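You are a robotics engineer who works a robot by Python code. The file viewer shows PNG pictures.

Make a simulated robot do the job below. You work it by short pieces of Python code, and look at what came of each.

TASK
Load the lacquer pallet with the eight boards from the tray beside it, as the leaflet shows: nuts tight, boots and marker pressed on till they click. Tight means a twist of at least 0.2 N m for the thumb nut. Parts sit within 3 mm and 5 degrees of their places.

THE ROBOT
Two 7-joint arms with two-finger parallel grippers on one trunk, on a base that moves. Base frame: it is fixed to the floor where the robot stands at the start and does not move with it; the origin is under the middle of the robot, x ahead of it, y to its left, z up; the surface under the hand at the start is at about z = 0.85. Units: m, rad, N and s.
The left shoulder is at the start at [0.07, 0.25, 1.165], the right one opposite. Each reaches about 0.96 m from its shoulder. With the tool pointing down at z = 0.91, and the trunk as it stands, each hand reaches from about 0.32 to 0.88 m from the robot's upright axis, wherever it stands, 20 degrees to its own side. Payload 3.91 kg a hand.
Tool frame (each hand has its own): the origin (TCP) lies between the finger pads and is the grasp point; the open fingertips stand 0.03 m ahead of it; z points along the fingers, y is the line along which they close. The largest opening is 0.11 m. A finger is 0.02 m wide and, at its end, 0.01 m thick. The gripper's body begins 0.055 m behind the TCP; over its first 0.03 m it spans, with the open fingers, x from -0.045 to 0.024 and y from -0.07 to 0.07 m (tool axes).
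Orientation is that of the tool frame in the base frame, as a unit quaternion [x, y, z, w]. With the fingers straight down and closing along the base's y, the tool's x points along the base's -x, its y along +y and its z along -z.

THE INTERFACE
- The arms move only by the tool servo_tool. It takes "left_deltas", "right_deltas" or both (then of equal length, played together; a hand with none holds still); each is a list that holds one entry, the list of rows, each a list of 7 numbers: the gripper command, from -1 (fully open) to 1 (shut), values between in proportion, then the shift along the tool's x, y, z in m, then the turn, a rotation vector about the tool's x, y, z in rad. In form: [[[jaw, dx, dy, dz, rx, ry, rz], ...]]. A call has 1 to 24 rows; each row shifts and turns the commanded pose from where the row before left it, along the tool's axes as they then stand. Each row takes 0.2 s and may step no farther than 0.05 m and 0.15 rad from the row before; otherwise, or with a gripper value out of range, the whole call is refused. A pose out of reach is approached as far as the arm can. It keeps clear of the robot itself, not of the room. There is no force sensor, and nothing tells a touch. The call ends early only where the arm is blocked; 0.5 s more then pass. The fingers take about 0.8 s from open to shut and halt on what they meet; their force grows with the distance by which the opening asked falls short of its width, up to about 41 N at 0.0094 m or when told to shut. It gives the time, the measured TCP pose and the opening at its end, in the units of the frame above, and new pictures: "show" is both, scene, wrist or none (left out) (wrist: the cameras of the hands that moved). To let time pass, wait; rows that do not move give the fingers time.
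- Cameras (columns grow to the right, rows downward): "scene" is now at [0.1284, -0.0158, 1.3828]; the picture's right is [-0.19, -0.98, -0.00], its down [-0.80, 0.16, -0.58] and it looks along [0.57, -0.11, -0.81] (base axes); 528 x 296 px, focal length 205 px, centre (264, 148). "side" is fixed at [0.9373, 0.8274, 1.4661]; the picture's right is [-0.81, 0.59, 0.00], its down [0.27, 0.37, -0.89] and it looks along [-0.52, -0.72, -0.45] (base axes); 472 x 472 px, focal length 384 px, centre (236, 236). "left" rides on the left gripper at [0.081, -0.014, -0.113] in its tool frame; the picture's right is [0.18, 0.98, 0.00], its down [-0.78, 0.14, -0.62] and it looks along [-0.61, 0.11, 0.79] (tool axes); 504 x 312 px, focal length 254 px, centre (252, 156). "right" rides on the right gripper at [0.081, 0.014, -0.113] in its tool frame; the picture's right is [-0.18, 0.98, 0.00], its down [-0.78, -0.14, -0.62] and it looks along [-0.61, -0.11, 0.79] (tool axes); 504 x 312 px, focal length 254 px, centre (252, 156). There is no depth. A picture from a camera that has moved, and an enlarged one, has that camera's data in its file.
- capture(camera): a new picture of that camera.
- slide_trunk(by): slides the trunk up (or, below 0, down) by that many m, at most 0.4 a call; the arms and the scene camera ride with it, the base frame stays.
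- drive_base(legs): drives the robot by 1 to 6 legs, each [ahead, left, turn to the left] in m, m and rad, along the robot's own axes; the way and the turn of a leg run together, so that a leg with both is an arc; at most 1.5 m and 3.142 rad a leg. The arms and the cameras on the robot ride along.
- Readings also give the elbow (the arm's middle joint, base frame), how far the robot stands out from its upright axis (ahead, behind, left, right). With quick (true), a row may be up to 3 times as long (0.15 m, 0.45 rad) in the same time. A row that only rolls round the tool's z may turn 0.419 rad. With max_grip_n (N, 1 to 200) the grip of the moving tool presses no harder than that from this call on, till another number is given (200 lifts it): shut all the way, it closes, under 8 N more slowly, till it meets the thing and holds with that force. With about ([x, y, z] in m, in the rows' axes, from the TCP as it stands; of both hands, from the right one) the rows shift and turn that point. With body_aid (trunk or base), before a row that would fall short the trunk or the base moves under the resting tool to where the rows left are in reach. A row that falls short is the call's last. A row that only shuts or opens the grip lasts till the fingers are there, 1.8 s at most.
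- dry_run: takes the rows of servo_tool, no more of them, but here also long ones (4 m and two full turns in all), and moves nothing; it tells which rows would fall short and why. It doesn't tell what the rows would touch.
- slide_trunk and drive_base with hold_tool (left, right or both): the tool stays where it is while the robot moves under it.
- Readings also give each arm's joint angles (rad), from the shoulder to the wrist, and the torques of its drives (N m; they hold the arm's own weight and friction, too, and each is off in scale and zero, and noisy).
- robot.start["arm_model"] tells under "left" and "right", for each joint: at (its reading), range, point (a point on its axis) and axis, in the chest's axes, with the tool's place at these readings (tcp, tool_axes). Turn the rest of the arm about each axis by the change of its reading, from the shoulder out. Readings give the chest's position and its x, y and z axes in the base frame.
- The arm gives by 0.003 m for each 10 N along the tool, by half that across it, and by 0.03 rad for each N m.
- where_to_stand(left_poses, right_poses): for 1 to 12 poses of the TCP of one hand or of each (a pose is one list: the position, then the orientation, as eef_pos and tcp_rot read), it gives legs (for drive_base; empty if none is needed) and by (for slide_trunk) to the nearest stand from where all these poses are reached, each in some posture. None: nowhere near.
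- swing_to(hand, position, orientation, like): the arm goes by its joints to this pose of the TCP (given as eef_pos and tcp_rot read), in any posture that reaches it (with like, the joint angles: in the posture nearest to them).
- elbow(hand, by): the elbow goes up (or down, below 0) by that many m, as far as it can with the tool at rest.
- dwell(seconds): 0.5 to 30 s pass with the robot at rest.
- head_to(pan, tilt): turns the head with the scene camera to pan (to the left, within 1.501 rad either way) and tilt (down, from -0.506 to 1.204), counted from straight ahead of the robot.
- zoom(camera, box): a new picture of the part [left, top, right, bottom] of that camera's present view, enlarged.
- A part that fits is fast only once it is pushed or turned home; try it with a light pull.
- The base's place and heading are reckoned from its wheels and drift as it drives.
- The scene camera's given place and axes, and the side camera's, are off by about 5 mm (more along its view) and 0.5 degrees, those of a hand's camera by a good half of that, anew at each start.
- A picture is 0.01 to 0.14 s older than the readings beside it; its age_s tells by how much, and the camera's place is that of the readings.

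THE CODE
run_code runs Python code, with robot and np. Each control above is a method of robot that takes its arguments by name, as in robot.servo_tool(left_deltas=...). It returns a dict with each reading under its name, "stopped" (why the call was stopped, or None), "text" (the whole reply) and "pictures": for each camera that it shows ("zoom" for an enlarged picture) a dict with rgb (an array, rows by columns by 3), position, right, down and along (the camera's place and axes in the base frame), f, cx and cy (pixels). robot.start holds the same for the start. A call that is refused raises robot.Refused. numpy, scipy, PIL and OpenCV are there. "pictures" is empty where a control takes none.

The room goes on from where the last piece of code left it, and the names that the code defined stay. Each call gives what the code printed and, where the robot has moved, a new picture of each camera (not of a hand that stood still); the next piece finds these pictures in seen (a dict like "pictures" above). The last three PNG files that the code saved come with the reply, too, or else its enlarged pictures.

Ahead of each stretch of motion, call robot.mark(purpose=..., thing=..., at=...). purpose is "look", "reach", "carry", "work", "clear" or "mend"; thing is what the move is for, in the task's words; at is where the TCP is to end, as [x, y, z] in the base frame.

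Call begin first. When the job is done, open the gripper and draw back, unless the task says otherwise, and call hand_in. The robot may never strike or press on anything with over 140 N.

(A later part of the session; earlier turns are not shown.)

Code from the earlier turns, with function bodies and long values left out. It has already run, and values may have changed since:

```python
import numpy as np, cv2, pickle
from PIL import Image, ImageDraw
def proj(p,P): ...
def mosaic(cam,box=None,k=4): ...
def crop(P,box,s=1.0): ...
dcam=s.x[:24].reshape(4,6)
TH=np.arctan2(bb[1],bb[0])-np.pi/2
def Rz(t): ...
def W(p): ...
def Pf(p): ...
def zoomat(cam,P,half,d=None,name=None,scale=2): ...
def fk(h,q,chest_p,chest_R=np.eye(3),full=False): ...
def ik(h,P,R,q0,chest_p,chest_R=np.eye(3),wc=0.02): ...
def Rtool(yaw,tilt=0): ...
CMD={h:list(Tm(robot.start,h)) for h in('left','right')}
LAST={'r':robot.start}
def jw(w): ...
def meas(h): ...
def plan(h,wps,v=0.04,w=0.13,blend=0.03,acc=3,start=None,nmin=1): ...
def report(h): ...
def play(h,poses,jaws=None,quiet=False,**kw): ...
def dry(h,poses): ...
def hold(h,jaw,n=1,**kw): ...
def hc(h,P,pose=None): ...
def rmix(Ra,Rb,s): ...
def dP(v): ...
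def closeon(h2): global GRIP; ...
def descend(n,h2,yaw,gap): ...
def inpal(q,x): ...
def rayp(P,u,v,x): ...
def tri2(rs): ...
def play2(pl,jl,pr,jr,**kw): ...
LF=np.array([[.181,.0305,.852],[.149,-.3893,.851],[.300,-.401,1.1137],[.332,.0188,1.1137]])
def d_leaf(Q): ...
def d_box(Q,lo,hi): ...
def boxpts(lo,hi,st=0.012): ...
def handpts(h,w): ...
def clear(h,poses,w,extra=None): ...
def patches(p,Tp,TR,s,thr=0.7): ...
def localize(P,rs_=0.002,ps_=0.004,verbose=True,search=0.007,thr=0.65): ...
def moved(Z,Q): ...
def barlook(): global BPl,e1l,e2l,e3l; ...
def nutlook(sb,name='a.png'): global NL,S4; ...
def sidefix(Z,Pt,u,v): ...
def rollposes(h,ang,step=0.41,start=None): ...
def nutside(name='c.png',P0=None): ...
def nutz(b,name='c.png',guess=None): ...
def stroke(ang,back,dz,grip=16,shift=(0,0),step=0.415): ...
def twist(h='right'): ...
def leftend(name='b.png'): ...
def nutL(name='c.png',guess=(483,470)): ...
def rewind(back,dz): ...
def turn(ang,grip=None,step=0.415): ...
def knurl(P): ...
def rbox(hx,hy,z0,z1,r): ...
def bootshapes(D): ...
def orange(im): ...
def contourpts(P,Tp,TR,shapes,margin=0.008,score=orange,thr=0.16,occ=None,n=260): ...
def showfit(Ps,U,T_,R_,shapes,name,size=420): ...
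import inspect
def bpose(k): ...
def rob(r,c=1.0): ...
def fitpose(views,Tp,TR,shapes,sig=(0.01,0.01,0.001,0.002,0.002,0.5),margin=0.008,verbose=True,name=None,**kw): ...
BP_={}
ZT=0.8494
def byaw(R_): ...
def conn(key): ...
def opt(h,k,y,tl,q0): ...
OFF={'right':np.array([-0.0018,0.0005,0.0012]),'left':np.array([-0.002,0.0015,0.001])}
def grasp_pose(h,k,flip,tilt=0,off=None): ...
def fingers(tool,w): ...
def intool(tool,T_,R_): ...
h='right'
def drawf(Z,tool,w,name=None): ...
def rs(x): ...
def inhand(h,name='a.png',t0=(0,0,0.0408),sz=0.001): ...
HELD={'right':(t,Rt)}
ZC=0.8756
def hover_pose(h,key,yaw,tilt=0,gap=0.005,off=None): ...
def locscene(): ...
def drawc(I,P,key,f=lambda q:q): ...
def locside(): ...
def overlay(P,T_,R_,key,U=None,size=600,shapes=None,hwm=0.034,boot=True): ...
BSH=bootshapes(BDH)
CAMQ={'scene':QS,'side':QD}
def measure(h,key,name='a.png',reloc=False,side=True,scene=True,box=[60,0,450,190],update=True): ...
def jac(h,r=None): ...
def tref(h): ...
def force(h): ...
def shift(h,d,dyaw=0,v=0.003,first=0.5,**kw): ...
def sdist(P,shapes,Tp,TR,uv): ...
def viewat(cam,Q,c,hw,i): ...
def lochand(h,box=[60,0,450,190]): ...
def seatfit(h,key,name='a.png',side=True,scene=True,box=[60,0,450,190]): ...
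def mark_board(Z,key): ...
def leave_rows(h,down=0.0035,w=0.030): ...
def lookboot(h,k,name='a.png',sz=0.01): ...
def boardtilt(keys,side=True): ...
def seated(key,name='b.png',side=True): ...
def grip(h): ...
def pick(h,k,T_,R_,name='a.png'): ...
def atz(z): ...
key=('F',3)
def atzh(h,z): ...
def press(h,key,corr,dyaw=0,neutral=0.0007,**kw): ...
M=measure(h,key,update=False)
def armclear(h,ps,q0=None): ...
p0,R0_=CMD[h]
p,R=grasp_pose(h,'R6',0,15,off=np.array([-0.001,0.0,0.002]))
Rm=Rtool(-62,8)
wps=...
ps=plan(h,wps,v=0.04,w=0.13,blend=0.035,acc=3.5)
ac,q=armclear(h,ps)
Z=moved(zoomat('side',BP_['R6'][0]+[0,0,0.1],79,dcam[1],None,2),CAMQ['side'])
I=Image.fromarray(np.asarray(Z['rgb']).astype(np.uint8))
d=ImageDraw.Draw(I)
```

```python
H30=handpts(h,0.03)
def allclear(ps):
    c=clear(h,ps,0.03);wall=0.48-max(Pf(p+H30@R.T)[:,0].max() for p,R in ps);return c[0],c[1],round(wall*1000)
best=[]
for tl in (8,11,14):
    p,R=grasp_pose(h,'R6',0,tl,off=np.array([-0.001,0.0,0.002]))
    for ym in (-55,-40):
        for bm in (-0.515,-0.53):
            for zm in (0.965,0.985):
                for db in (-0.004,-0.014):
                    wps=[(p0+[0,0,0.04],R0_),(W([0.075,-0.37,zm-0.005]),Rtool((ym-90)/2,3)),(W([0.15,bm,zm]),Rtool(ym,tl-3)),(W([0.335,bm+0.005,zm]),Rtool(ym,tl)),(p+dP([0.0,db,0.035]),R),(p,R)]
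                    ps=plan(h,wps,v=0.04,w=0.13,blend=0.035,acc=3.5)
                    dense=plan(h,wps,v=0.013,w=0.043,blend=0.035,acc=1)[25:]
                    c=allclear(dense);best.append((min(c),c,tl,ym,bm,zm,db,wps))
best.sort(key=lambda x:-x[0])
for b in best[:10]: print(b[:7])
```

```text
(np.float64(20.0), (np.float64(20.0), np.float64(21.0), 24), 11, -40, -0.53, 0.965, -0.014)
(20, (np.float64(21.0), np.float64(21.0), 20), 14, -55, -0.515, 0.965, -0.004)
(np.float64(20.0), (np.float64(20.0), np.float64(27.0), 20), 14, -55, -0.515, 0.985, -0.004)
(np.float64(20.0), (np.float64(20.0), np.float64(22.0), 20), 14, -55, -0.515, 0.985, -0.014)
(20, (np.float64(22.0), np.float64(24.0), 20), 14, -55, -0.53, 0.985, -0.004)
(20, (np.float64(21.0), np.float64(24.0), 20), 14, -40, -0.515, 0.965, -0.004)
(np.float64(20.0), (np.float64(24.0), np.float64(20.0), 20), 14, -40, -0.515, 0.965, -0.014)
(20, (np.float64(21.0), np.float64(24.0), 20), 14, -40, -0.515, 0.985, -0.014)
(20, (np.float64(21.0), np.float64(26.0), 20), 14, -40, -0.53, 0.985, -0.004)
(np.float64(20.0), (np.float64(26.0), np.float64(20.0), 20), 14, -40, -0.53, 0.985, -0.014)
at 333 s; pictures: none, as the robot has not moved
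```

```python
tl,ym,bm,zm,db=14,-42,-0.527,0.982,-0.009
p,R=grasp_pose(h,'R6',0,tl,off=np.array([-0.001,0.0,0.0015]))
VIA6=[(W([0.075,-0.37,zm-0.005]),Rtool((ym-90)/2,3)),(W([0.15,bm,zm]),Rtool(ym,tl-3)),(W([0.335,bm+0.005,zm]),Rtool(ym,tl)),(p+dP([0.0,db,0.035]),R)]
wps=[(p0+[0,0,0.04],R0_)]+VIA6+[(p,R)]
ps=plan(h,wps,v=0.036,w=0.13,blend=0.035,acc=4.5)
print(len(ps),allclear(ps[3:]),armclear(h,ps)[0].min(0),dry(h,ps)[:100])
ps=plan(h,wps,v=0.036,w=0.13,blend=0.035,acc=4.5)
if len(ps)>24: ps=plan(h,wps,v=0.039,w=0.13,blend=0.035,acc=4)
print(len(ps))
robot.mark(purpose='reach',thing='boot',at=[float(x) for x in p])
play(h,ps,jw(0.032),max_grip_n=200)
GP,T_,R_=lookboot(h,'R6')
```

```text
26 (np.float64(25.0), np.float64(23.0), 20) [ 97. 144.   0.  29.] every row is in reach
24
t339.3 right tcp(P) [ 367.8 -448.8  893.6] err(P,mm) [-0.77  1.33  3.17] rot [0.0016 0.0014 0.0016] w 0.0318 q [ 1.33  0.94 -1.34  0.85 -1.48  1.61 -2.03] 
 boot in tool [-8.23 -2.63 44.93] yaw -1.7 cmd-frame z 844.8 read tip above shoulder 6.1
at 339 s; pictures: scene, right, side, a.png
```

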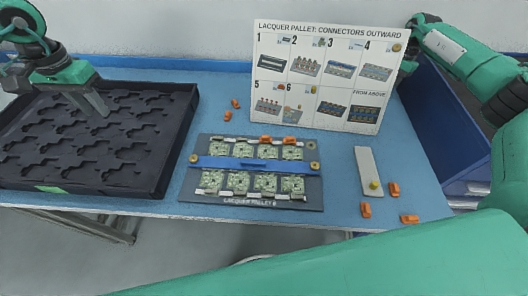

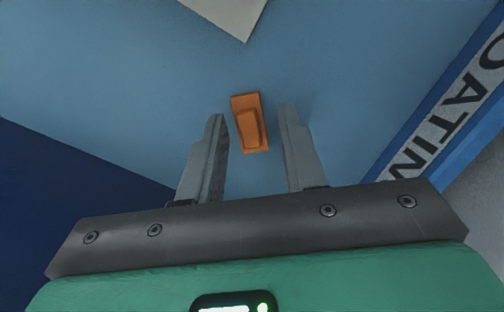

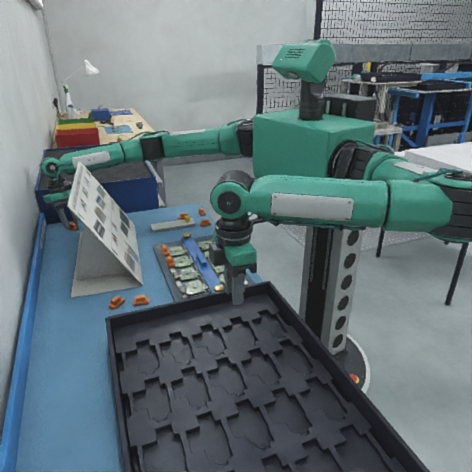

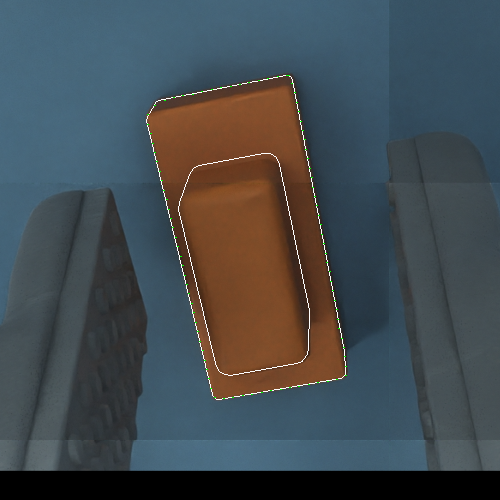

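```python
def settle(h,T_,R_,tilt=0,wmid=0.024,thr=0.0012):
    """small last shift onto the tab, then close"""
    tool=GP['tool'];p,R=CMD[h];tip=tool[0]+tool[1]@[0,0,0.03]
    want=T_+[0,0,0.009+0.0018+0.010*abs(np.sin(np.radians(tilt)))]+R[:,2]*[1,1,0]*0.004
    d=want-tip;dy=(byaw(R_)-np.degrees(np.arctan2(*( (Rz(TH).T@tool[1][:,1])[1::-1])))+90+90)%180-90
    print(' settle',np.round(d@Rz(TH)*1000,2),'dyaw %.1f'%dy);return d,dy
d,dy=settle(h,T_,R_,14)
d[2]=-0.0024
p,R=CMD[h];R2=Rz(np.radians(dy))@R
robot.mark(purpose='reach',thing='boot',at=[float(x) for x in p+d])
play(h,[(p+d,R2)],jw(0.024),quiet=True)
GP['tool']=(GP['tool'][0]+d,Rz(np.radians(dy))@GP['tool'][1])
pick(h,'R6',T_,R_)
```

```text
settle [-0.16 -4.28 -3.27] dyaw 1.7
 w 17.4 held [-4.75 -2.25 43.15] yaw 7.8 up [ 0.24   0.007 -0.971]
Traceback (most recent call last):
  File "code128", line 13, in <module>
    pick(h,'R6',T_,R_)
    ~~~~^^^^^^^^^^^^^^
  File "code117", line 12, in pick
    assert 0.0098<w<0.0125
           ^^^^^^^^^^^^^^^
AssertionError
at 341 s; pictures: scene, right, side, a.png
```

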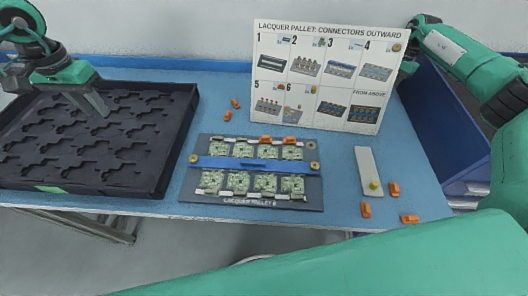

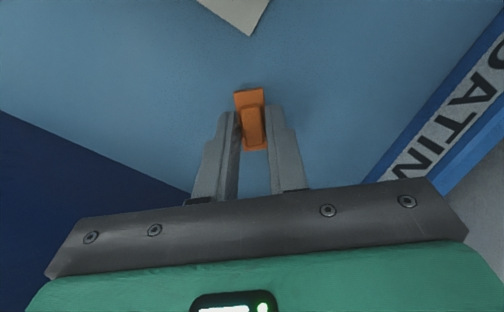

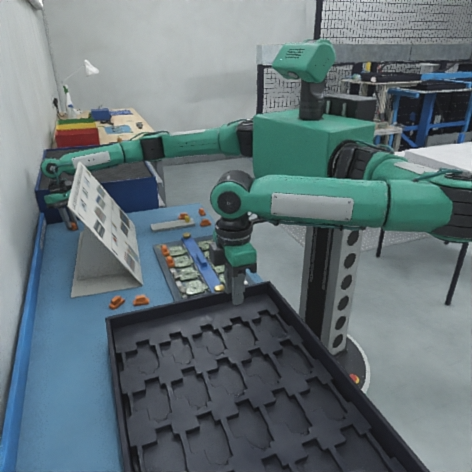

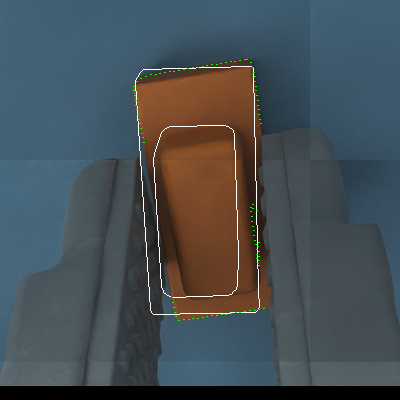

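```python
report(h)
P=hc(h,mosaic(h,[195,62,315,168],k=6));p,R=P['tool']
T2,R2,U=fitpose([(P,fingers(P['tool'],0.0174))],p+R@[-0.004,0,0.042],Rz(np.arctan2(R[1,0],R[0,0])),BSH,sig=(0.01,0.01,0.01,0.01,0.01,0.05),margin=0.005)
t,Rt=intool(P['tool'],T2,R2);print(np.round(t*1000,2),np.round(Rt,3));tip=p+R@[0,0,0.03];print('tip centre above shoulder',(tip-T2)[2]*1000-9.07,'read',(meas(h)[0][2]+0.03*meas(h)[1][2,2]-ZT-0.009)*1000)
Zd=viewat('side',CAMQ['side'],BP_['R6'][0]+[0,0,0.012],14,1)
Image.fromarray(np.hstack([showfit([P],U,T2,R2,BSH,'ret',size=600),overlay(Zd,*BP_['R6'],None,size=600)])).save('a.png')
```

```text
t340.6 right tcp(P) [ 366.7 -453.4  891.3] err(P,mm) [-1.64  0.99  3.27] rot [ 0.0015 -0.0069 -0.0014] w 0.0174 q [ 1.33  0.94 -1.34  0.84 -1.48  1.61 -2.06] 
 fit: n [261] inl 0.43 med 0.22 pos [ 363.24 -450.72  845.95] yaw 119.5 tilt [0.002 0.001]
[-4.29 -2.15 42.28] [[ 0.962  0.128  0.24 ]
 [ 0.13  -0.991  0.008]
 [ 0.239  0.023 -0.971]]
tip centre above shoulder 3.8887466761756926 read 3.770363591629975
at 341 s; pictures: a.png
```

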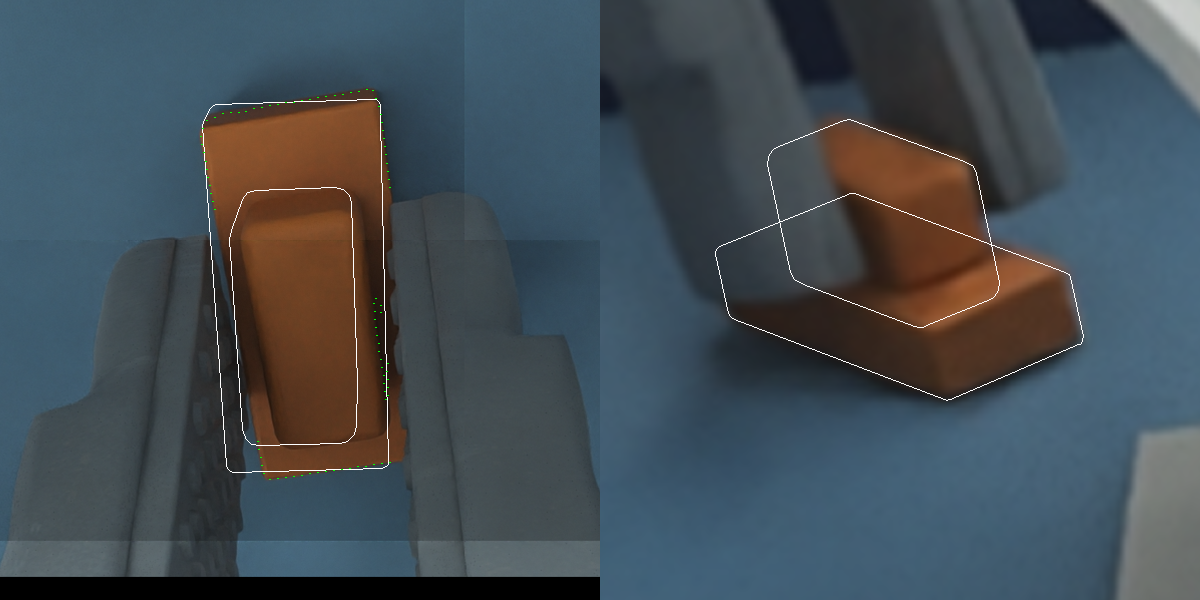

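```python
p,R=CMD[h]
robot.mark(purpose='mend',thing='boot',at=[float(x) for x in p+[0,0,0.003]])
play(h,[(p,R),(p+[0,0,0.003],R),(p+[0,0,0.003],R)],[jw(0.023)]*3,quiet=True)
def held(h,t0,name='a.png',sz=0.001):
    P=hc(h,mosaic(h,[195,62,315,168],k=6));w=LAST['r'][h+'_grip_width'];p,R=P['tool']
    y0=np.arctan2(R[1,0],R[0,0])
    T2,R2,U=fitpose([(P,fingers(P['tool'],w))],p+R@np.array(t0),Rz(y0),BSH,sig=(0.01,0.01,sz,0.005,0.005,0.005),verbose=True)
    t,Rt=intool(P['tool'],T2,R2);print(' w %.1f held'%(w*1000),np.round(t*1000,2),'yaw %.1f'%np.degrees(np.arctan(Rt[1,0]/Rt[0,0])),'up',np.round(Rt[:,2],3))
    Image.fromarray(showfit([P],U,T2,R2,BSH,'ret',size=500)).save(name);HELD[h]=(t,Rt)
hold(h,1.0);held(h,[-0.0045,0,0.0435])
```

```text
t342.2 right tcp(P) [ 368.6 -452.5  892.8] err(P,mm) [0.29 1.92 1.77] rot [ 0.0009 -0.0025 -0.0009] w 0.0107 q [ 1.34  0.93 -1.34  0.84 -1.48  1.62 -2.06] 
 fit: n [322] inl 0.98 med 0.05 pos [ 364.77 -449.43  846.52] yaw 127.3 tilt [-0.001 -0.002]
 w 10.7 held [-4.8  -0.05 44.67] yaw -0.2 up [ 0.24   0.002 -0.971]
at 342 s; pictures: scene, right, side, a.png
```

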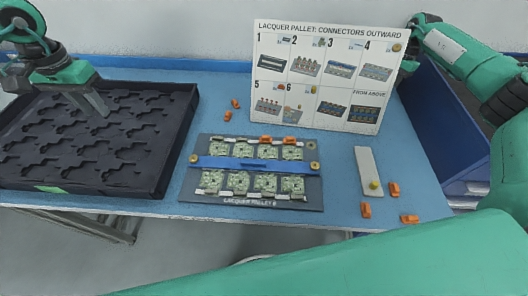

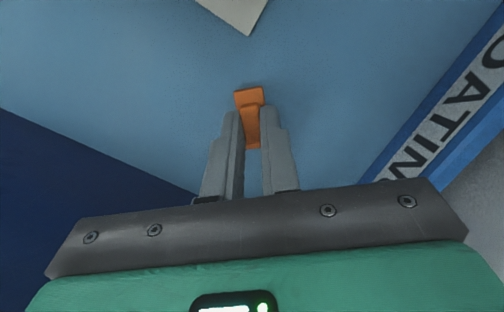

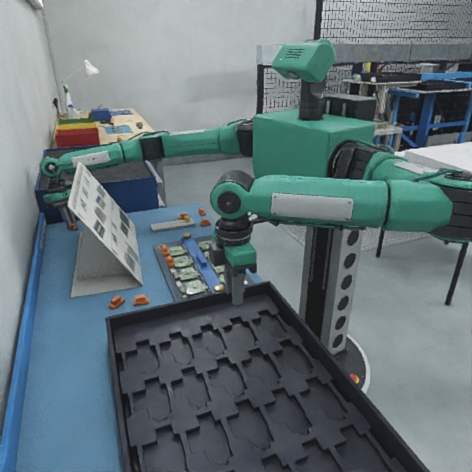

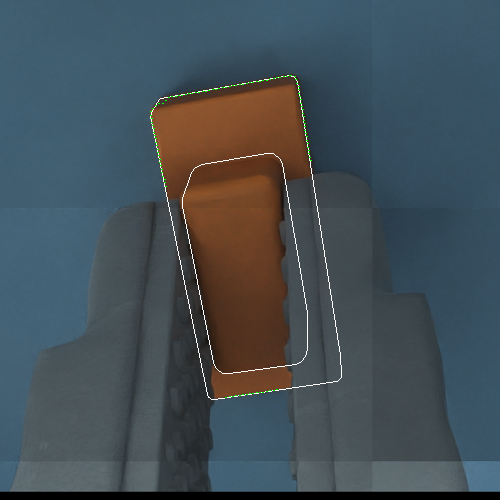

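```python
key=('N',0);p0,R0_=CMD[h]
p,R=hover_pose(h,key,-90.3,14,gap=0.0045,off=np.array([-0.0025,0.001,0.0015]))
wps=[(VIA6[3][0],R0_),VIA6[2],VIA6[1],(W([0.072,-0.37,0.975]),Rtool(-62,10)),(W([0.01,-0.12,0.965]),Rtool(-80,14)),(p+[0,0,0.025],R),(p,R)]
ps=plan(h,wps,v=0.042,w=0.13,blend=0.03,acc=4)
ac,q=armclear(h,ps);print(len(ps),allclear(ps),ac.min(0),ac.max(0),clear(h,ps,0.012),dry(h,ps)[:100])
print(np.array([np.round(Pf(x[0]+x[1]@HELD[h][0])*1000) for x in ps])[-14:])
assert min(allclear(ps))>=17
robot.mark(purpose='carry',thing='boot',at=[float(x) for x in p])
play(h,ps);tref(h)
M=measure(h,key,side=False,reloc=True)
```

```text
28 (np.float64(25.0), np.float64(25.0), 20) [101. 147.   0.  17.] [267. 368.   0.  46.] [ 25.  25. 102.] every row is in reach
[[  55. -303.  928.]
 [  45. -264.  926.]
 [  35. -224.  925.]
 [  26. -184.  923.]
 [  16. -144.  922.]
 [   4. -105.  920.]
 [ -12.  -68.  917.]
 [ -28.  -31.  914.]
 [ -44.    6.  911.]
 [ -61.   43.  908.]
 [ -75.   75.  906.]
 [ -84.   97.  897.]
 [ -86.  101.  884.]
 [ -86.  101.  879.]]
t350.0 right tcp(P) [-89.8  95.3 924.6] err(P,mm) [-3.62  0.38  1.5 ] rot [-0.0041 -0.0001  0.0026] w 0.0108 q [ 1.33  0.25 -1.53  2.15 -1.91  1.48  0.58] 
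 tool true [-89.67  96.83 923.85] true-cmd [-3.48  1.93  0.75] true-read [ 0.14  1.55 -0.75]
 by held pose boot-conn (a,b,z) [-1.05  0.81  3.73] dyaw -0.03 up [0.003 0.001]
 loc: boards 8 n 121 rms 0.13 shift [ 0.7  -1.   -0.06] rot [0.002  0.0007 0.001 ] 
 fit [324, 66] boot-conn (a,b,z) [-0.9   0.91  4.56] dyaw -0.27 up [-0.008 -0.005]
 in tool [-4.51  0.09 43.89] was [-4.8  -0.05 44.67]
at 350 s; pictures: scene, right, side, a.png
```

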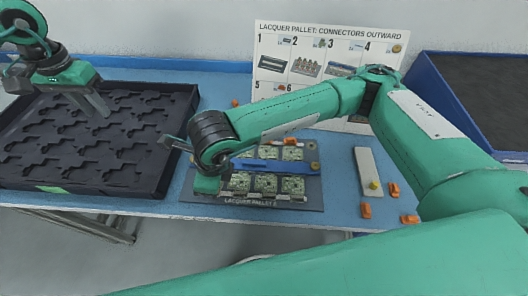

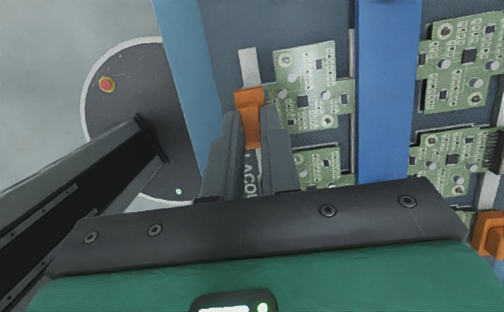

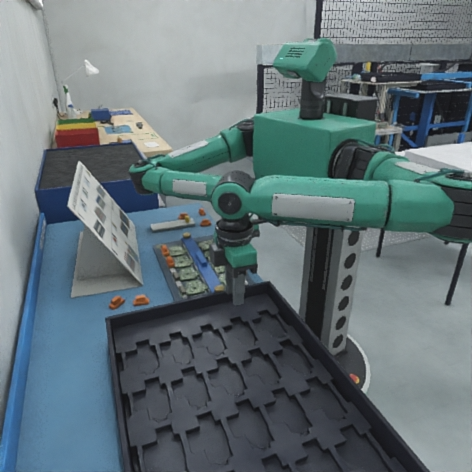

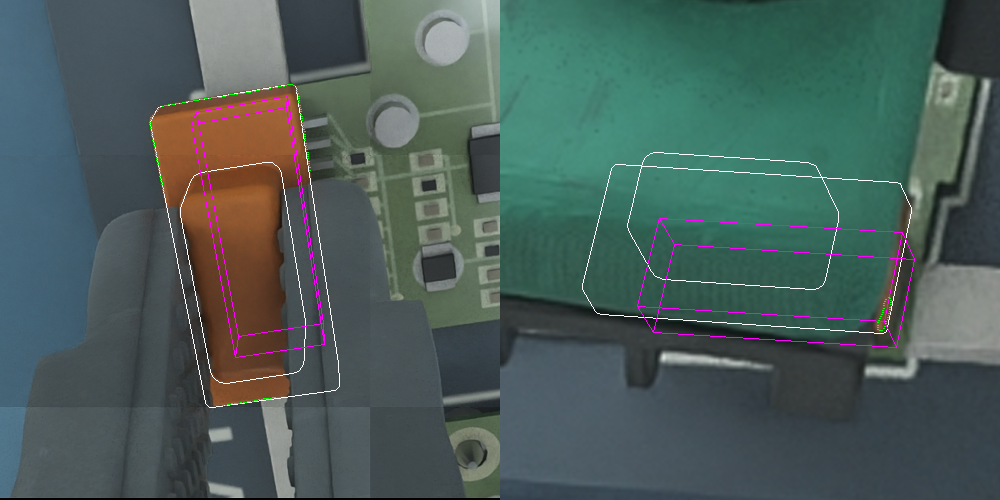

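```python
def press(h,key,corr,dyaw=0,neutral=0.0007,deep=0.006,**kw):
    """corr: lateral correction (a,b); boot is just above the connector"""
    t,Rt=HELD[h];p,R=CMD[h];R2=Rz(np.radians(dyaw))@R
    zs=ZC-0.0061-(R@t)[2];z0=p[2];z1=zs-neutral+0.0004
    q=p+dP([corr[0],corr[1],0])
    robot.mark(purpose='work',thing='boot',at=[float(q[0]),float(q[1]),float(zs)])
    zz=[z0-0.0004,z0-0.0004+(z1-z0)*0.3,z0+(z1-z0)*0.68,z1]
    play(h,[(np.r_[q[:2],z],R2) for z in zz],quiet=True);F=force(h)
    if F[2]>8: print('resists early');report(h);return False
    play(h,[atzh(h,z1-0.003),atzh(h,zs-neutral-deep),atzh(h,zs-neutral-deep)],quiet=True);F=force(h)
    M=measure(h,key,update=False,**kw)
    if M['held'][0][2]>-0.0052 or F[2]<8: print('not home?');return False
    return pulltest(h,key,M['Q']['tool'][0][2],neutral,**kw)
def pulltest(h,key,zs,neutral=0.0007,**kw):
    play(h,[atzh(h,zs-neutral-0.0015)],quiet=True)
    play(h,[atzh(h,zs-neutral-0.0003),atzh(h,zs-neutral+0.0011)],max_grip_n=1.5,quiet=True);force(h)
    z2=lochand(h,kw.get('box',[60,0,450,190]))['tool'][0][2];print(' tool rise in pull %.2f'%((z2-zs)*1000))
    if z2-zs>0.00095: print('came up?');return False
    robot.mark(purpose='clear',thing='boot',at=[float(x) for x in CMD[h][0]])
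    hold(h,jw(0.028))
    T_,R_=seatfit(h,key,**kw);return (T_-conn(key))[2]
robot.mark(purpose='carry',thing='boot',at=[float(x) for x in CMD[h][0]+dP([.0007,-.0012,-.0032])])
shift(h,[0.0007,-0.0012,-0.0032],0,v=0.002);tref(h)
kw=dict(side=False,scene=False,box=[150,0,480,215])
M=measure(h,key,update=False,**kw);d=M['d']-[0,0.0002,0]
if np.abs(d[:2]).max()<0.0009: print(press(h,key,-0.7*d[:2],**kw))
```

```text
t350.7 right tcp(P) [-87.6  93.3 920.7] err(P,mm) [-2.12 -0.42  0.8 ] rot [-0.0042  0.0003 -0.0002] w 0.0108 q [ 1.33  0.26 -1.53  2.15 -1.92  1.48  0.57] 
 tool true [-88.64  94.27 920.77] true-cmd [-3.16  0.57  0.87] true-read [-1.04  0.99  0.07]
 by held pose boot-conn (a,b,z) [ 0.11 -1.64  1.48] dyaw -0.28 up [-0.008 -0.005]
 fit [323] boot-conn (a,b,z) [ 0.13 -1.63  1.35] dyaw -0.27 up [-0.015 -0.01 ]
 in tool [-4.53  0.11 44.02] was [-4.51  0.09 43.89]
at 351 s; pictures: scene, right, side, a.png
```

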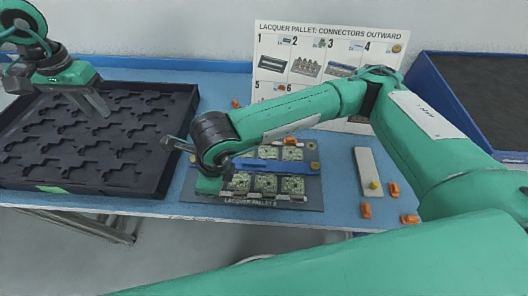

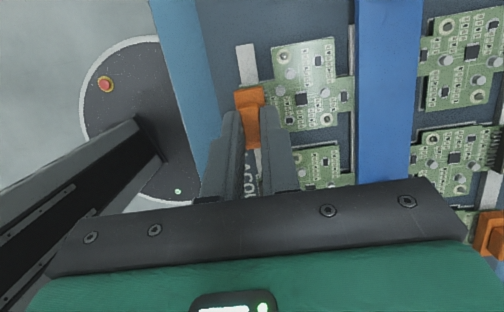

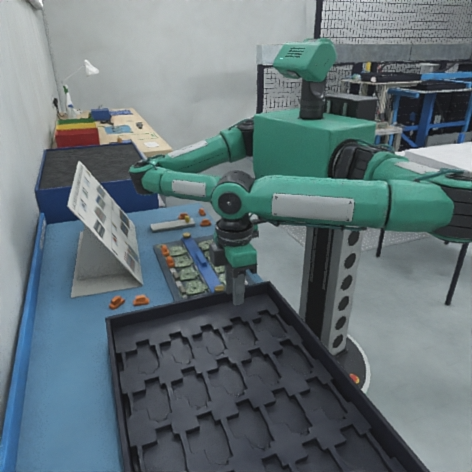

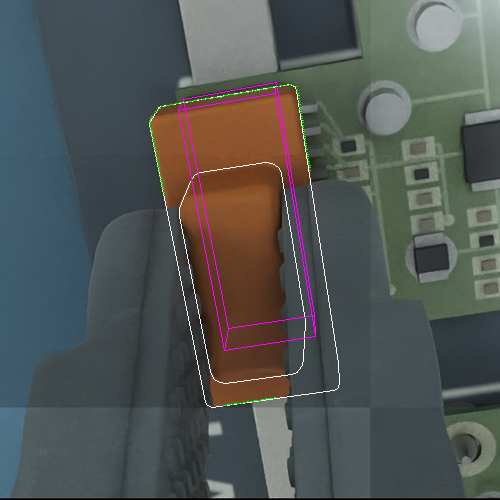

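```python
shift(h,[-0.0001,0.0017,-0.0007],0,v=0.002);tref(h)
M=measure(h,key,update=False,**kw);d=M['d']-[0,0.0002,0]
if np.abs(d[:2]).max()<0.001: print(press(h,key,-0.7*d[:2],**kw))
```

```text
t351.4 right tcp(P) [-88.2  95.8 920. ] err(P,mm) [-2.6   0.41  0.8 ] rot [-0.0042  0.0003 -0.0002] w 0.0108 q [ 1.33  0.25 -1.53  2.15 -1.92  1.48  0.57] 
 tool true [-88.2  96.6 920.1] true-cmd [-2.62  1.2   0.89] true-read [-0.02  0.79  0.1 ]
 by held pose boot-conn (a,b,z) [0.56 0.68 0.81] dyaw -0.27 up [-0.008 -0.005]
 fit [323] boot-conn (a,b,z) [0.55 0.64 0.6 ] dyaw -0.30 up [-0.014 -0.01 ]
 in tool [-4.6   0.08 44.08] was [-4.51  0.09 43.89]
 force on tool (a,b,z) [ 0.3  0.8 -1.9] dtau [ 0.06  0.05  0.81  0.44  0.09  0.04 -0.09]
 force on tool (a,b,z) [-0.3 -1.  14. ] dtau [-4.73  1.25 -4.63 -1.5   0.23  0.53 -0.08]
 tool true [-88.73  95.74 913.36] true-cmd [-2.76  0.64  6.88] true-read [0.96 1.26 0.16]
 by held pose boot-conn (a,b,z) [-0.08  0.15 -5.89] dyaw -0.25 up [-0.006 -0.012]
 fit [324] boot-conn (a,b,z) [-0.15  0.17 -6.05] dyaw -0.23 up [-0.011 -0.017]
 in tool [-4.53  0.01 44.05] was [-4.51  0.09 43.89]
 force on tool (a,b,z) [ 0.2  1.1 -5.1] dtau [ 1.32 -0.21  1.84  0.51  0.06 -0.06 -0.08]
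 tool true [-88.72  95.84 913.46] true-cmd [-2.75  0.75 -0.3 ] true-read [0.99 1.27 0.06]
 tool rise in pull 0.10
t355.1 right tcp(P) [-88.6  94.6 915.1] err(P,mm) [-2.61 -0.52  1.34] rot [ 0.0036 -0.0035  0.0034] w 0.0277 q [ 1.32  0.26 -1.54  2.15 -1.93  1.47  0.57] 
 tool true [-89.05  95.68 914.98] true-cmd [-3.08  0.59  1.23] true-read [-0.47  1.11 -0.12]
 boot-conn [-0.16  0.07 -6.47] dyaw -0.1 up [-0.007 -0.003] in tool [-4.95  0.15 46.04]
-0.006470947220323597
at 355 s; pictures: scene, right, side, a.png
```

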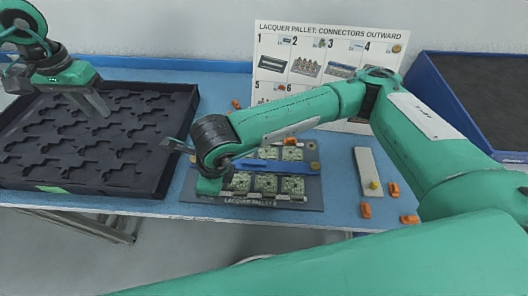

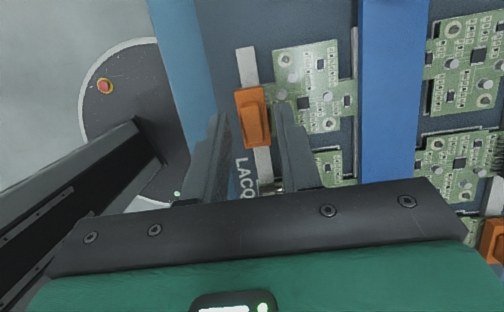

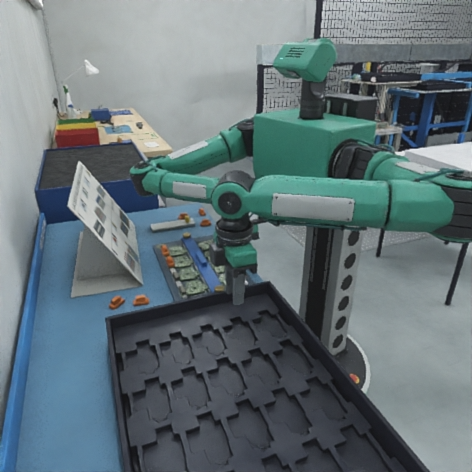

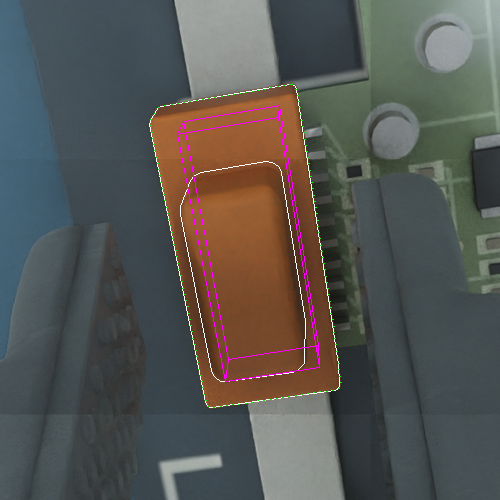

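```python
src=inspect.getsource(pulltest).replace('+0.0011','+0.0008');exec(src)
p0,R0_=CMD['right']
pr=plan('right',[(p0+[0,0,0.04],R0_),(W([-0.02,-0.10,0.965]),Rtool(-105,7)),(W([0.025,-0.345,0.955]),Rtool(-150,0))],v=0.04,w=0.13,blend=0.03,acc=3.5)
h='left';OFF['left']=np.array([-0.0015,0.0012,0.0012]);p,R=grasp_pose(h,'L1',0)
pl=plan(h,[(W([0.16,0.17,0.995]),R),(p+dP([-0.003,0.003,0.045]),R),(p,R)],v=0.032,w=0.13,blend=0.035,acc=4)
print(len(pr),len(pl),clear('right',pr,0.03),clear('left',pl,0.032),armclear('right',pr)[0].min(0),armclear('left',pl)[0].min(0),dry('right',pr)[:100],dry('left',pl)[:100])
pl=[tuple(CMD['left'])]*2+pl
robot.mark(purpose='reach',thing='boot',at=[float(x) for x in p])
play2(pl,jw(0.032),pr,jw(0.030),max_grip_n=200)
GP,T_,R_=lookboot(h,'L1');d,dy=settle(h,T_,R_)
CAMQ['scene']=locscene()
Zd=viewat('side',CAMQ['side'],BP_['L1'][0]+[0,0,0.012],24,1)
u,v=proj(Zd,BP_['L1'][0]+[0,0,0.012]);Zc=crop(Zd,[int(u-130),int(v-130),int(u+130),int(v+130)],3);drawf(Zc,meas(h),0.032,'b.png');
```

```text
16 16 [116. 166. 102.] [ 12. 617.  42.] [194. 204.   0.   6.] [130. 701.   0.  43.] every row is in reach every row is in reach
t359.9 left tcp(P) [198.7 108.9 890.9] err(P,mm) [-1.51  0.38  1.7 ] rot [-0.0058 -0.0025  0.0016] w 0.0318 q [ 1.58  0.23 -1.8   1.33 -1.51  1.34 -2.42] 
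t359.9 right tcp(P) [  24.4 -345.2  955.7] err(P,mm) [-0.56 -0.16  0.7 ] rot [ 0.0008 -0.0018  0.0056] w 0.0297 q [ 1.3   1.52 -1.36  2.39 -1.62  1.54  0.6 ] 
 boot in tool [-0.09 -0.19 41.93] yaw 0.6 cmd-frame z 847.3 read tip above shoulder 2.5
 settle [ 0.1  -0.25 -1.13] dyaw -0.6
 loc: boards 8 n 182 rms 0.12 shift [ 0.45 -0.71 -0.48] rot [0.0015 0.0001 0.0009]
at 360 s; pictures: scene, right, left, side, a.png, b.png
```

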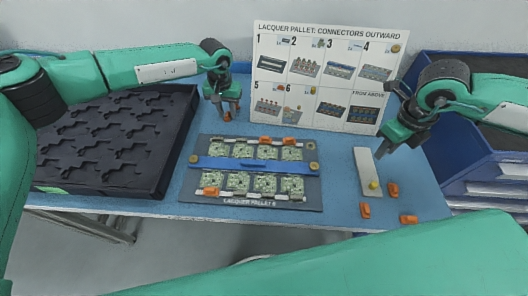

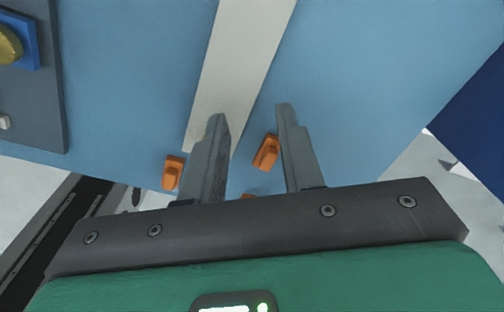

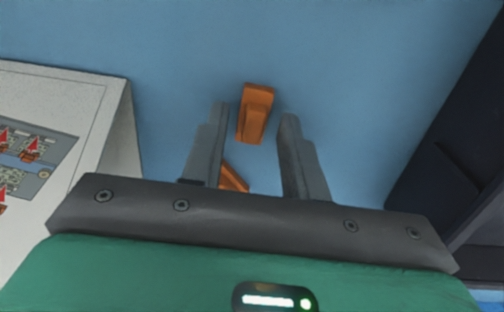

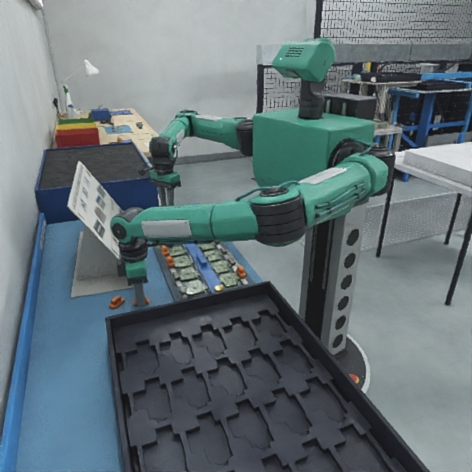

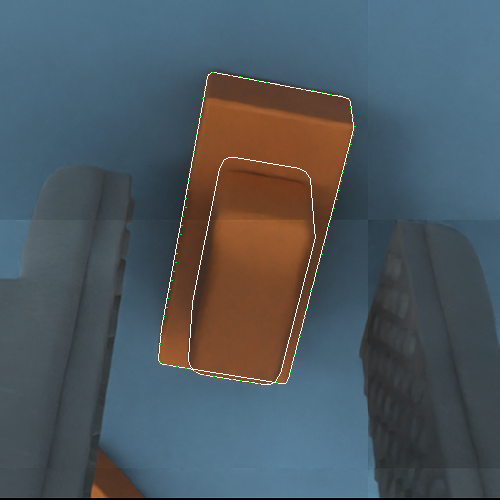

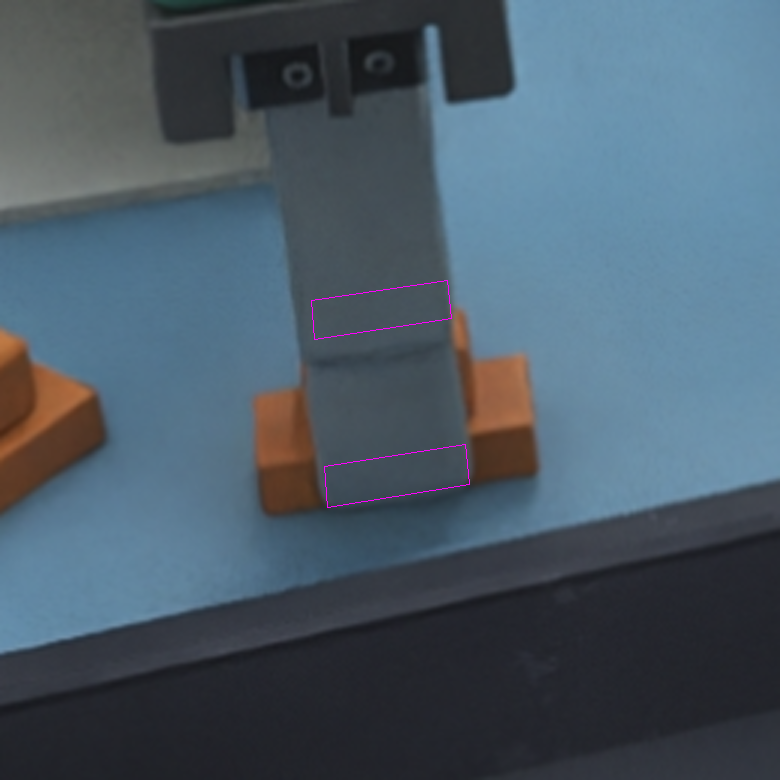

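```python
seated(('N',0),'c.png');seated(('F',2),None,side=False);seated(('F',3),None,side=False)
pick(h,'L1',T_,R_,'b.png')
key=('F',1);p0,R0_=CMD[h]
p,R=hover_pose(h,key,90,gap=0.003,off=np.array([-0.002,0.0015,0.001]))
ps=plan(h,[(p0+dP([-0.006,0.002,0.04]),rmix(R0_,R,0.04)),(W([0.13,0.085,0.95]),rmix(R0_,R,0.55)),(p+[0,0,0.016],R),(p,R)],v=0.025,w=0.135,blend=0.018,acc=3)
print(np.array([np.round(Pf(x[0]+x[1]@HELD[h][0])*1000) for x in ps]))
c_=clear(h,ps,0.012);print(len(ps),c_,dry(h,ps)[:100]);assert c_[0]>=12
robot.mark(purpose='carry',thing='boot',at=[float(x) for x in p])
play(h,ps);tref(h)
kw=dict(side=False,scene=True,box=[30,0,470,200])
M=measure(h,key,reloc=True,**kw)
```

```text
('N', 0) boot-conn [-0.48  0.07 -5.84] dyaw 0.2 up [0.033 0.016]
('F', 2) boot-conn [-0.02 -0.54 -6.9 ] dyaw -0.7 up [0.036 0.02 ]
('F', 3) boot-conn [-0.02 -0.08 -6.54] dyaw 0.8 up [ 0.041 -0.004]
 w 10.6 held [ 0.14  0.11 41.55] yaw 0.2 up [-0.002 -0.004 -1.   ]
[[199. 109. 853.]
 [197. 110. 867.]
 [191. 109. 886.]
 [182. 106. 892.]
 [172. 102. 895.]
 [162.  98. 898.]
 [152.  94. 901.]
 [142.  90. 904.]
 [133.  86. 907.]
 [125.  80. 907.]
 [118.  73. 904.]
 [111.  66. 902.]
 [105.  59. 899.]
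 [ 98.  52. 896.]
 [ 92.  46. 891.]
 [ 90.  44. 882.]
 [ 90.  44. 878.]]
17 [ 15. 520.  46.] every row is in reach
t364.2 left tcp(P) [ 88.   45.5 921.6] err(P,mm) [-2.39  0.94  2.45] rot [-0.0009 -0.0044 -0.0056] w 0.0106 q [ 1.7   0.26 -1.86  1.73 -1.49  1.3  -0.39] 
 tool true [ 87.24  47.32 920.61] true-cmd [-3.15  2.78  1.46] true-read [-0.76  1.83 -0.99]
 by held pose boot-conn (a,b,z) [-0.7   1.33  3.46] dyaw -0.37 up [-0.007  0.001]
 loc: boards 8 n 181 rms 0.13 shift [ 0.51 -0.65 -0.45] rot [0.0015 0.0001 0.0008] 
 fit [280, 401] boot-conn (a,b,z) [-0.74  1.21  3.49] dyaw -0.31 up [-0.014  0.001]
 in tool [ 0.27  0.14 41.52] was [ 0.14  0.11 41.55]
at 364 s; pictures: scene, left, side, c.png, b.png, a.png
```

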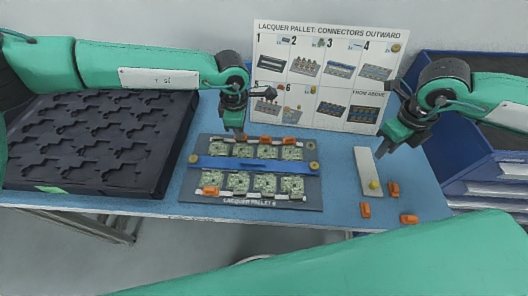

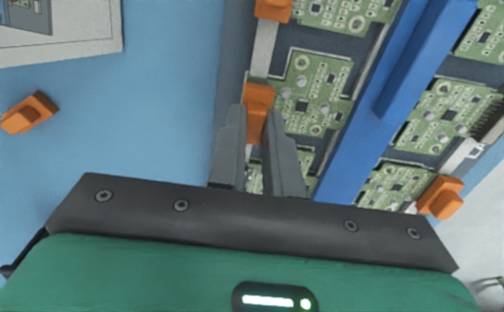

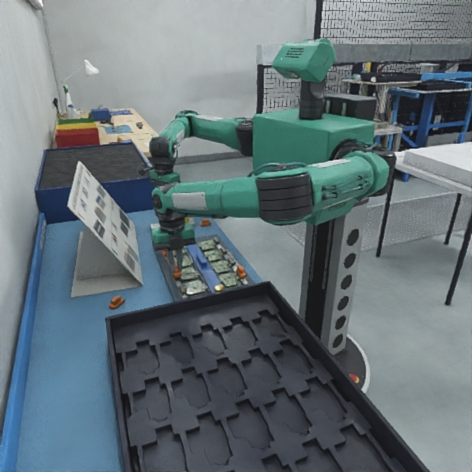

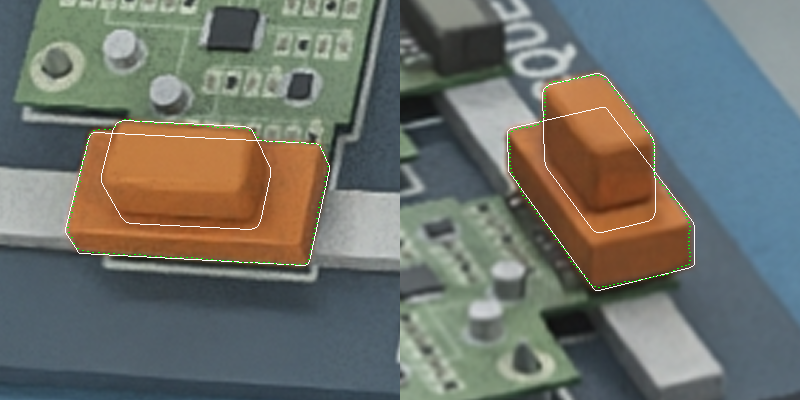

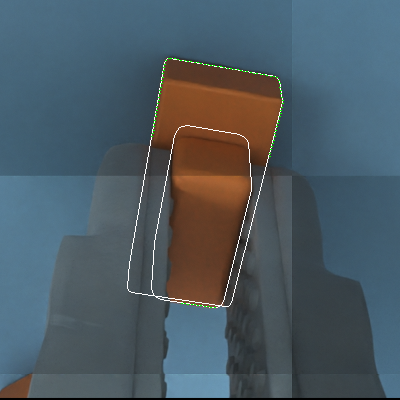

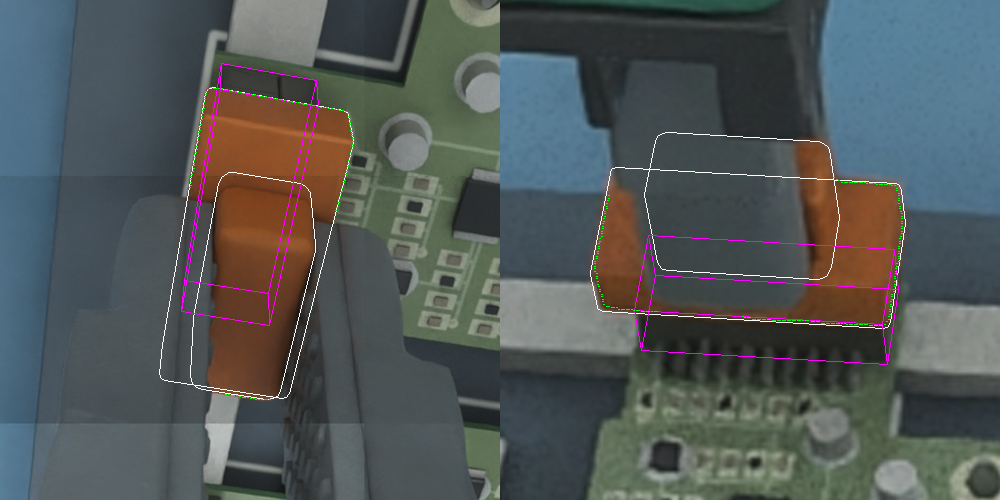

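```python
def align_press(h,key,d,tgt,gain=0.65,tol=0.001,**kw):
    e=d-np.array([0,tgt,0])
    robot.mark(purpose='carry',thing='boot',at=[float(x) for x in CMD[h][0]+dP([-e[0],-e[1],0.0009-d[2]])])
    shift(h,[-gain*e[0],-gain*e[1],min(-0.0005,0.0009-d[2])],0,v=0.002);tref(h)
    M=measure(h,key,update=False,**kw);e=M['d']-[0,tgt,0]
    if np.abs(e[:2]).max()<tol: print('RESULT',press(h,key,-0.6*e[:2],**kw))
    else: print('still off',e)
    return M
kw=dict(side=True,scene=True,box=[30,0,470,200])
M=align_press(h,key,M['d'],-0.0003,**kw)
```

```text
t364.9 left tcp(P) [ 89.   44.2 917.6] err(P,mm) [-1.9   0.63  1.05] rot [-0.0009 -0.0044 -0.0072] w 0.0106 q [ 1.7   0.25 -1.86  1.72 -1.49  1.3  -0.4 ] 
 tool true [ 88.68  45.2  917.56] true-cmd [-2.18  1.63  1.01] true-read [-0.28  1.   -0.04]
 by held pose boot-conn (a,b,z) [ 0.7  -0.92  0.44] dyaw -0.40 up [-0.014  0.001]
 fit [281, 336, 313] boot-conn (a,b,z) [ 0.75 -0.87  0.44] dyaw -0.49 up [-0.011  0.009]
 in tool [ 0.22  0.09 41.52] was [ 0.27  0.14 41.52]
 force on tool (a,b,z) [-0.6  2.3  2.2] dtau [-1.2  -1.21  0.14 -0.14  0.09 -0.48  0.  ]
 force on tool (a,b,z) [-2.4  6.3 10.4] dtau [-4.85 -2.43 -1.33  0.41  0.13 -1.62 -0.06]
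 tool true [ 87.99  46.02 910.84] true-cmd [-2.42  2.11  6.52] true-read [-0.36  1.47 -1.06]
 by held pose boot-conn (a,b,z) [-0.01  0.09 -6.28] dyaw -0.37 up [-0.013 -0.004]
 fit [280, 344, 298] boot-conn (a,b,z) [ 0.09  0.01 -6.18] dyaw -0.56 up [-0.016  0.008]
 in tool [ 0.34  0.03 41.41] was [ 0.27  0.14 41.52]
 force on tool (a,b,z) [-0.6  1.8  0.5] dtau [-0.45 -0.6   0.68 -0.42  0.13 -0.42  0.  ]
 tool true [ 88.17  45.99 910.88] true-cmd [-2.25  2.08 -0.06] true-read [ 0.24  3.31 -0.92]
 tool rise in pull 0.04
t368.3 left tcp(P) [ 86.7  44.3 912.6] err(P,mm) [-3.76  0.39  1.66] rot [-0.0072  0.0005  0.    ] w 0.0280 q [ 1.69  0.25 -1.86  1.72 -1.5   1.29 -0.39] 
 tool true [ 87.48  45.76 912.55] true-cmd [-2.94  1.85  1.61] true-read [ 0.82  1.46 -0.05]
 boot-conn [ 0.14 -0.37 -4.8 ] dyaw -0.1 up [-0.001  0.006] in tool [-0.06 -0.7  41.75]
RESULT -0.0047973315911598036
at 368 s; pictures: scene, left, side, a.png
```

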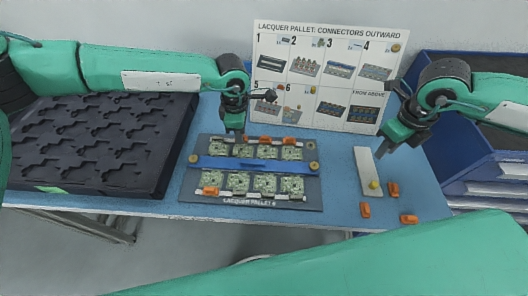

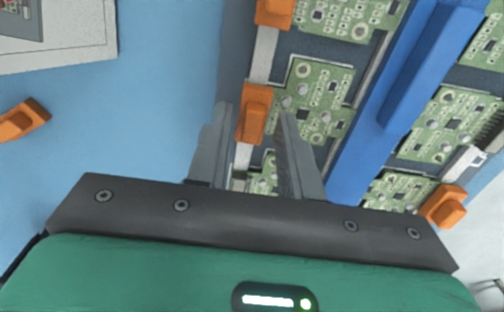

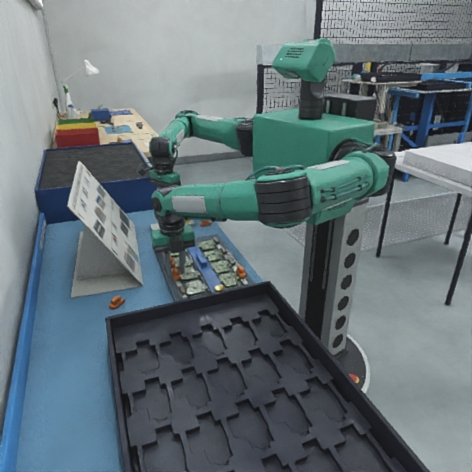

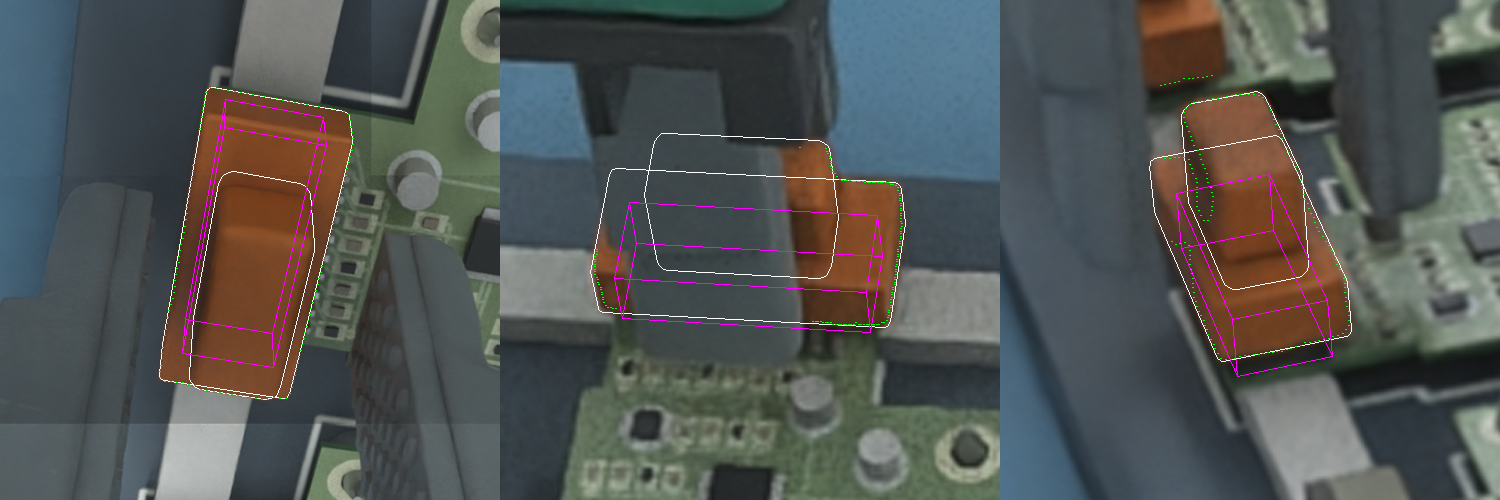

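```python
p,R=CMD[h];p=p+dP([0.0006,0,-0.0005])
robot.mark(purpose='mend',thing='boot',at=[float(x) for x in p+[0,0,0.0065]])
play(h,[(p,R),(p,R)],[jw(0.022),1.0],max_grip_n=200,quiet=True)
play(h,[(p+[0,0,0.0035],R),(p+[0,0,0.0072],R)]);tref(h)
HELD[h]=(np.array([0.0,0,0.0414]),HELD[h][1])
M=measure(h,key,**kw);boardtilt([key])
```

```text
t370.2 left tcp(P) [ 88.5  43.8 919.7] err(P,mm) [-2.55 -0.16  2.06] rot [-0.0065 -0.0051  0.0028] w 0.0107 q [ 1.7   0.25 -1.85  1.72 -1.49  1.3  -0.39] 
 tool true [ 88.71  45.18 918.67] true-cmd [-2.3   1.27  1.03] true-read [ 0.25  1.43 -1.03]
 by held pose boot-conn (a,b,z) [ 0.9  -0.97  1.67] dyaw 0.09 up [-0.015  0.008]
 fit [270, 337, 303] boot-conn (a,b,z) [ 0.78 -0.36  2.06] dyaw -0.42 up [-0.01  0.01]
 in tool [-0.61  0.12 41.01] was [ 0.   0.  41.4]
scene ('F', 1) 23 dz inner/mid/outer [ 0.28  0.1  -0.07]
side ('F', 1) 21 dz inner/mid/outer [-0.09  0.05  0.2 ]
at 370 s; pictures: scene, left, side, a.png
```

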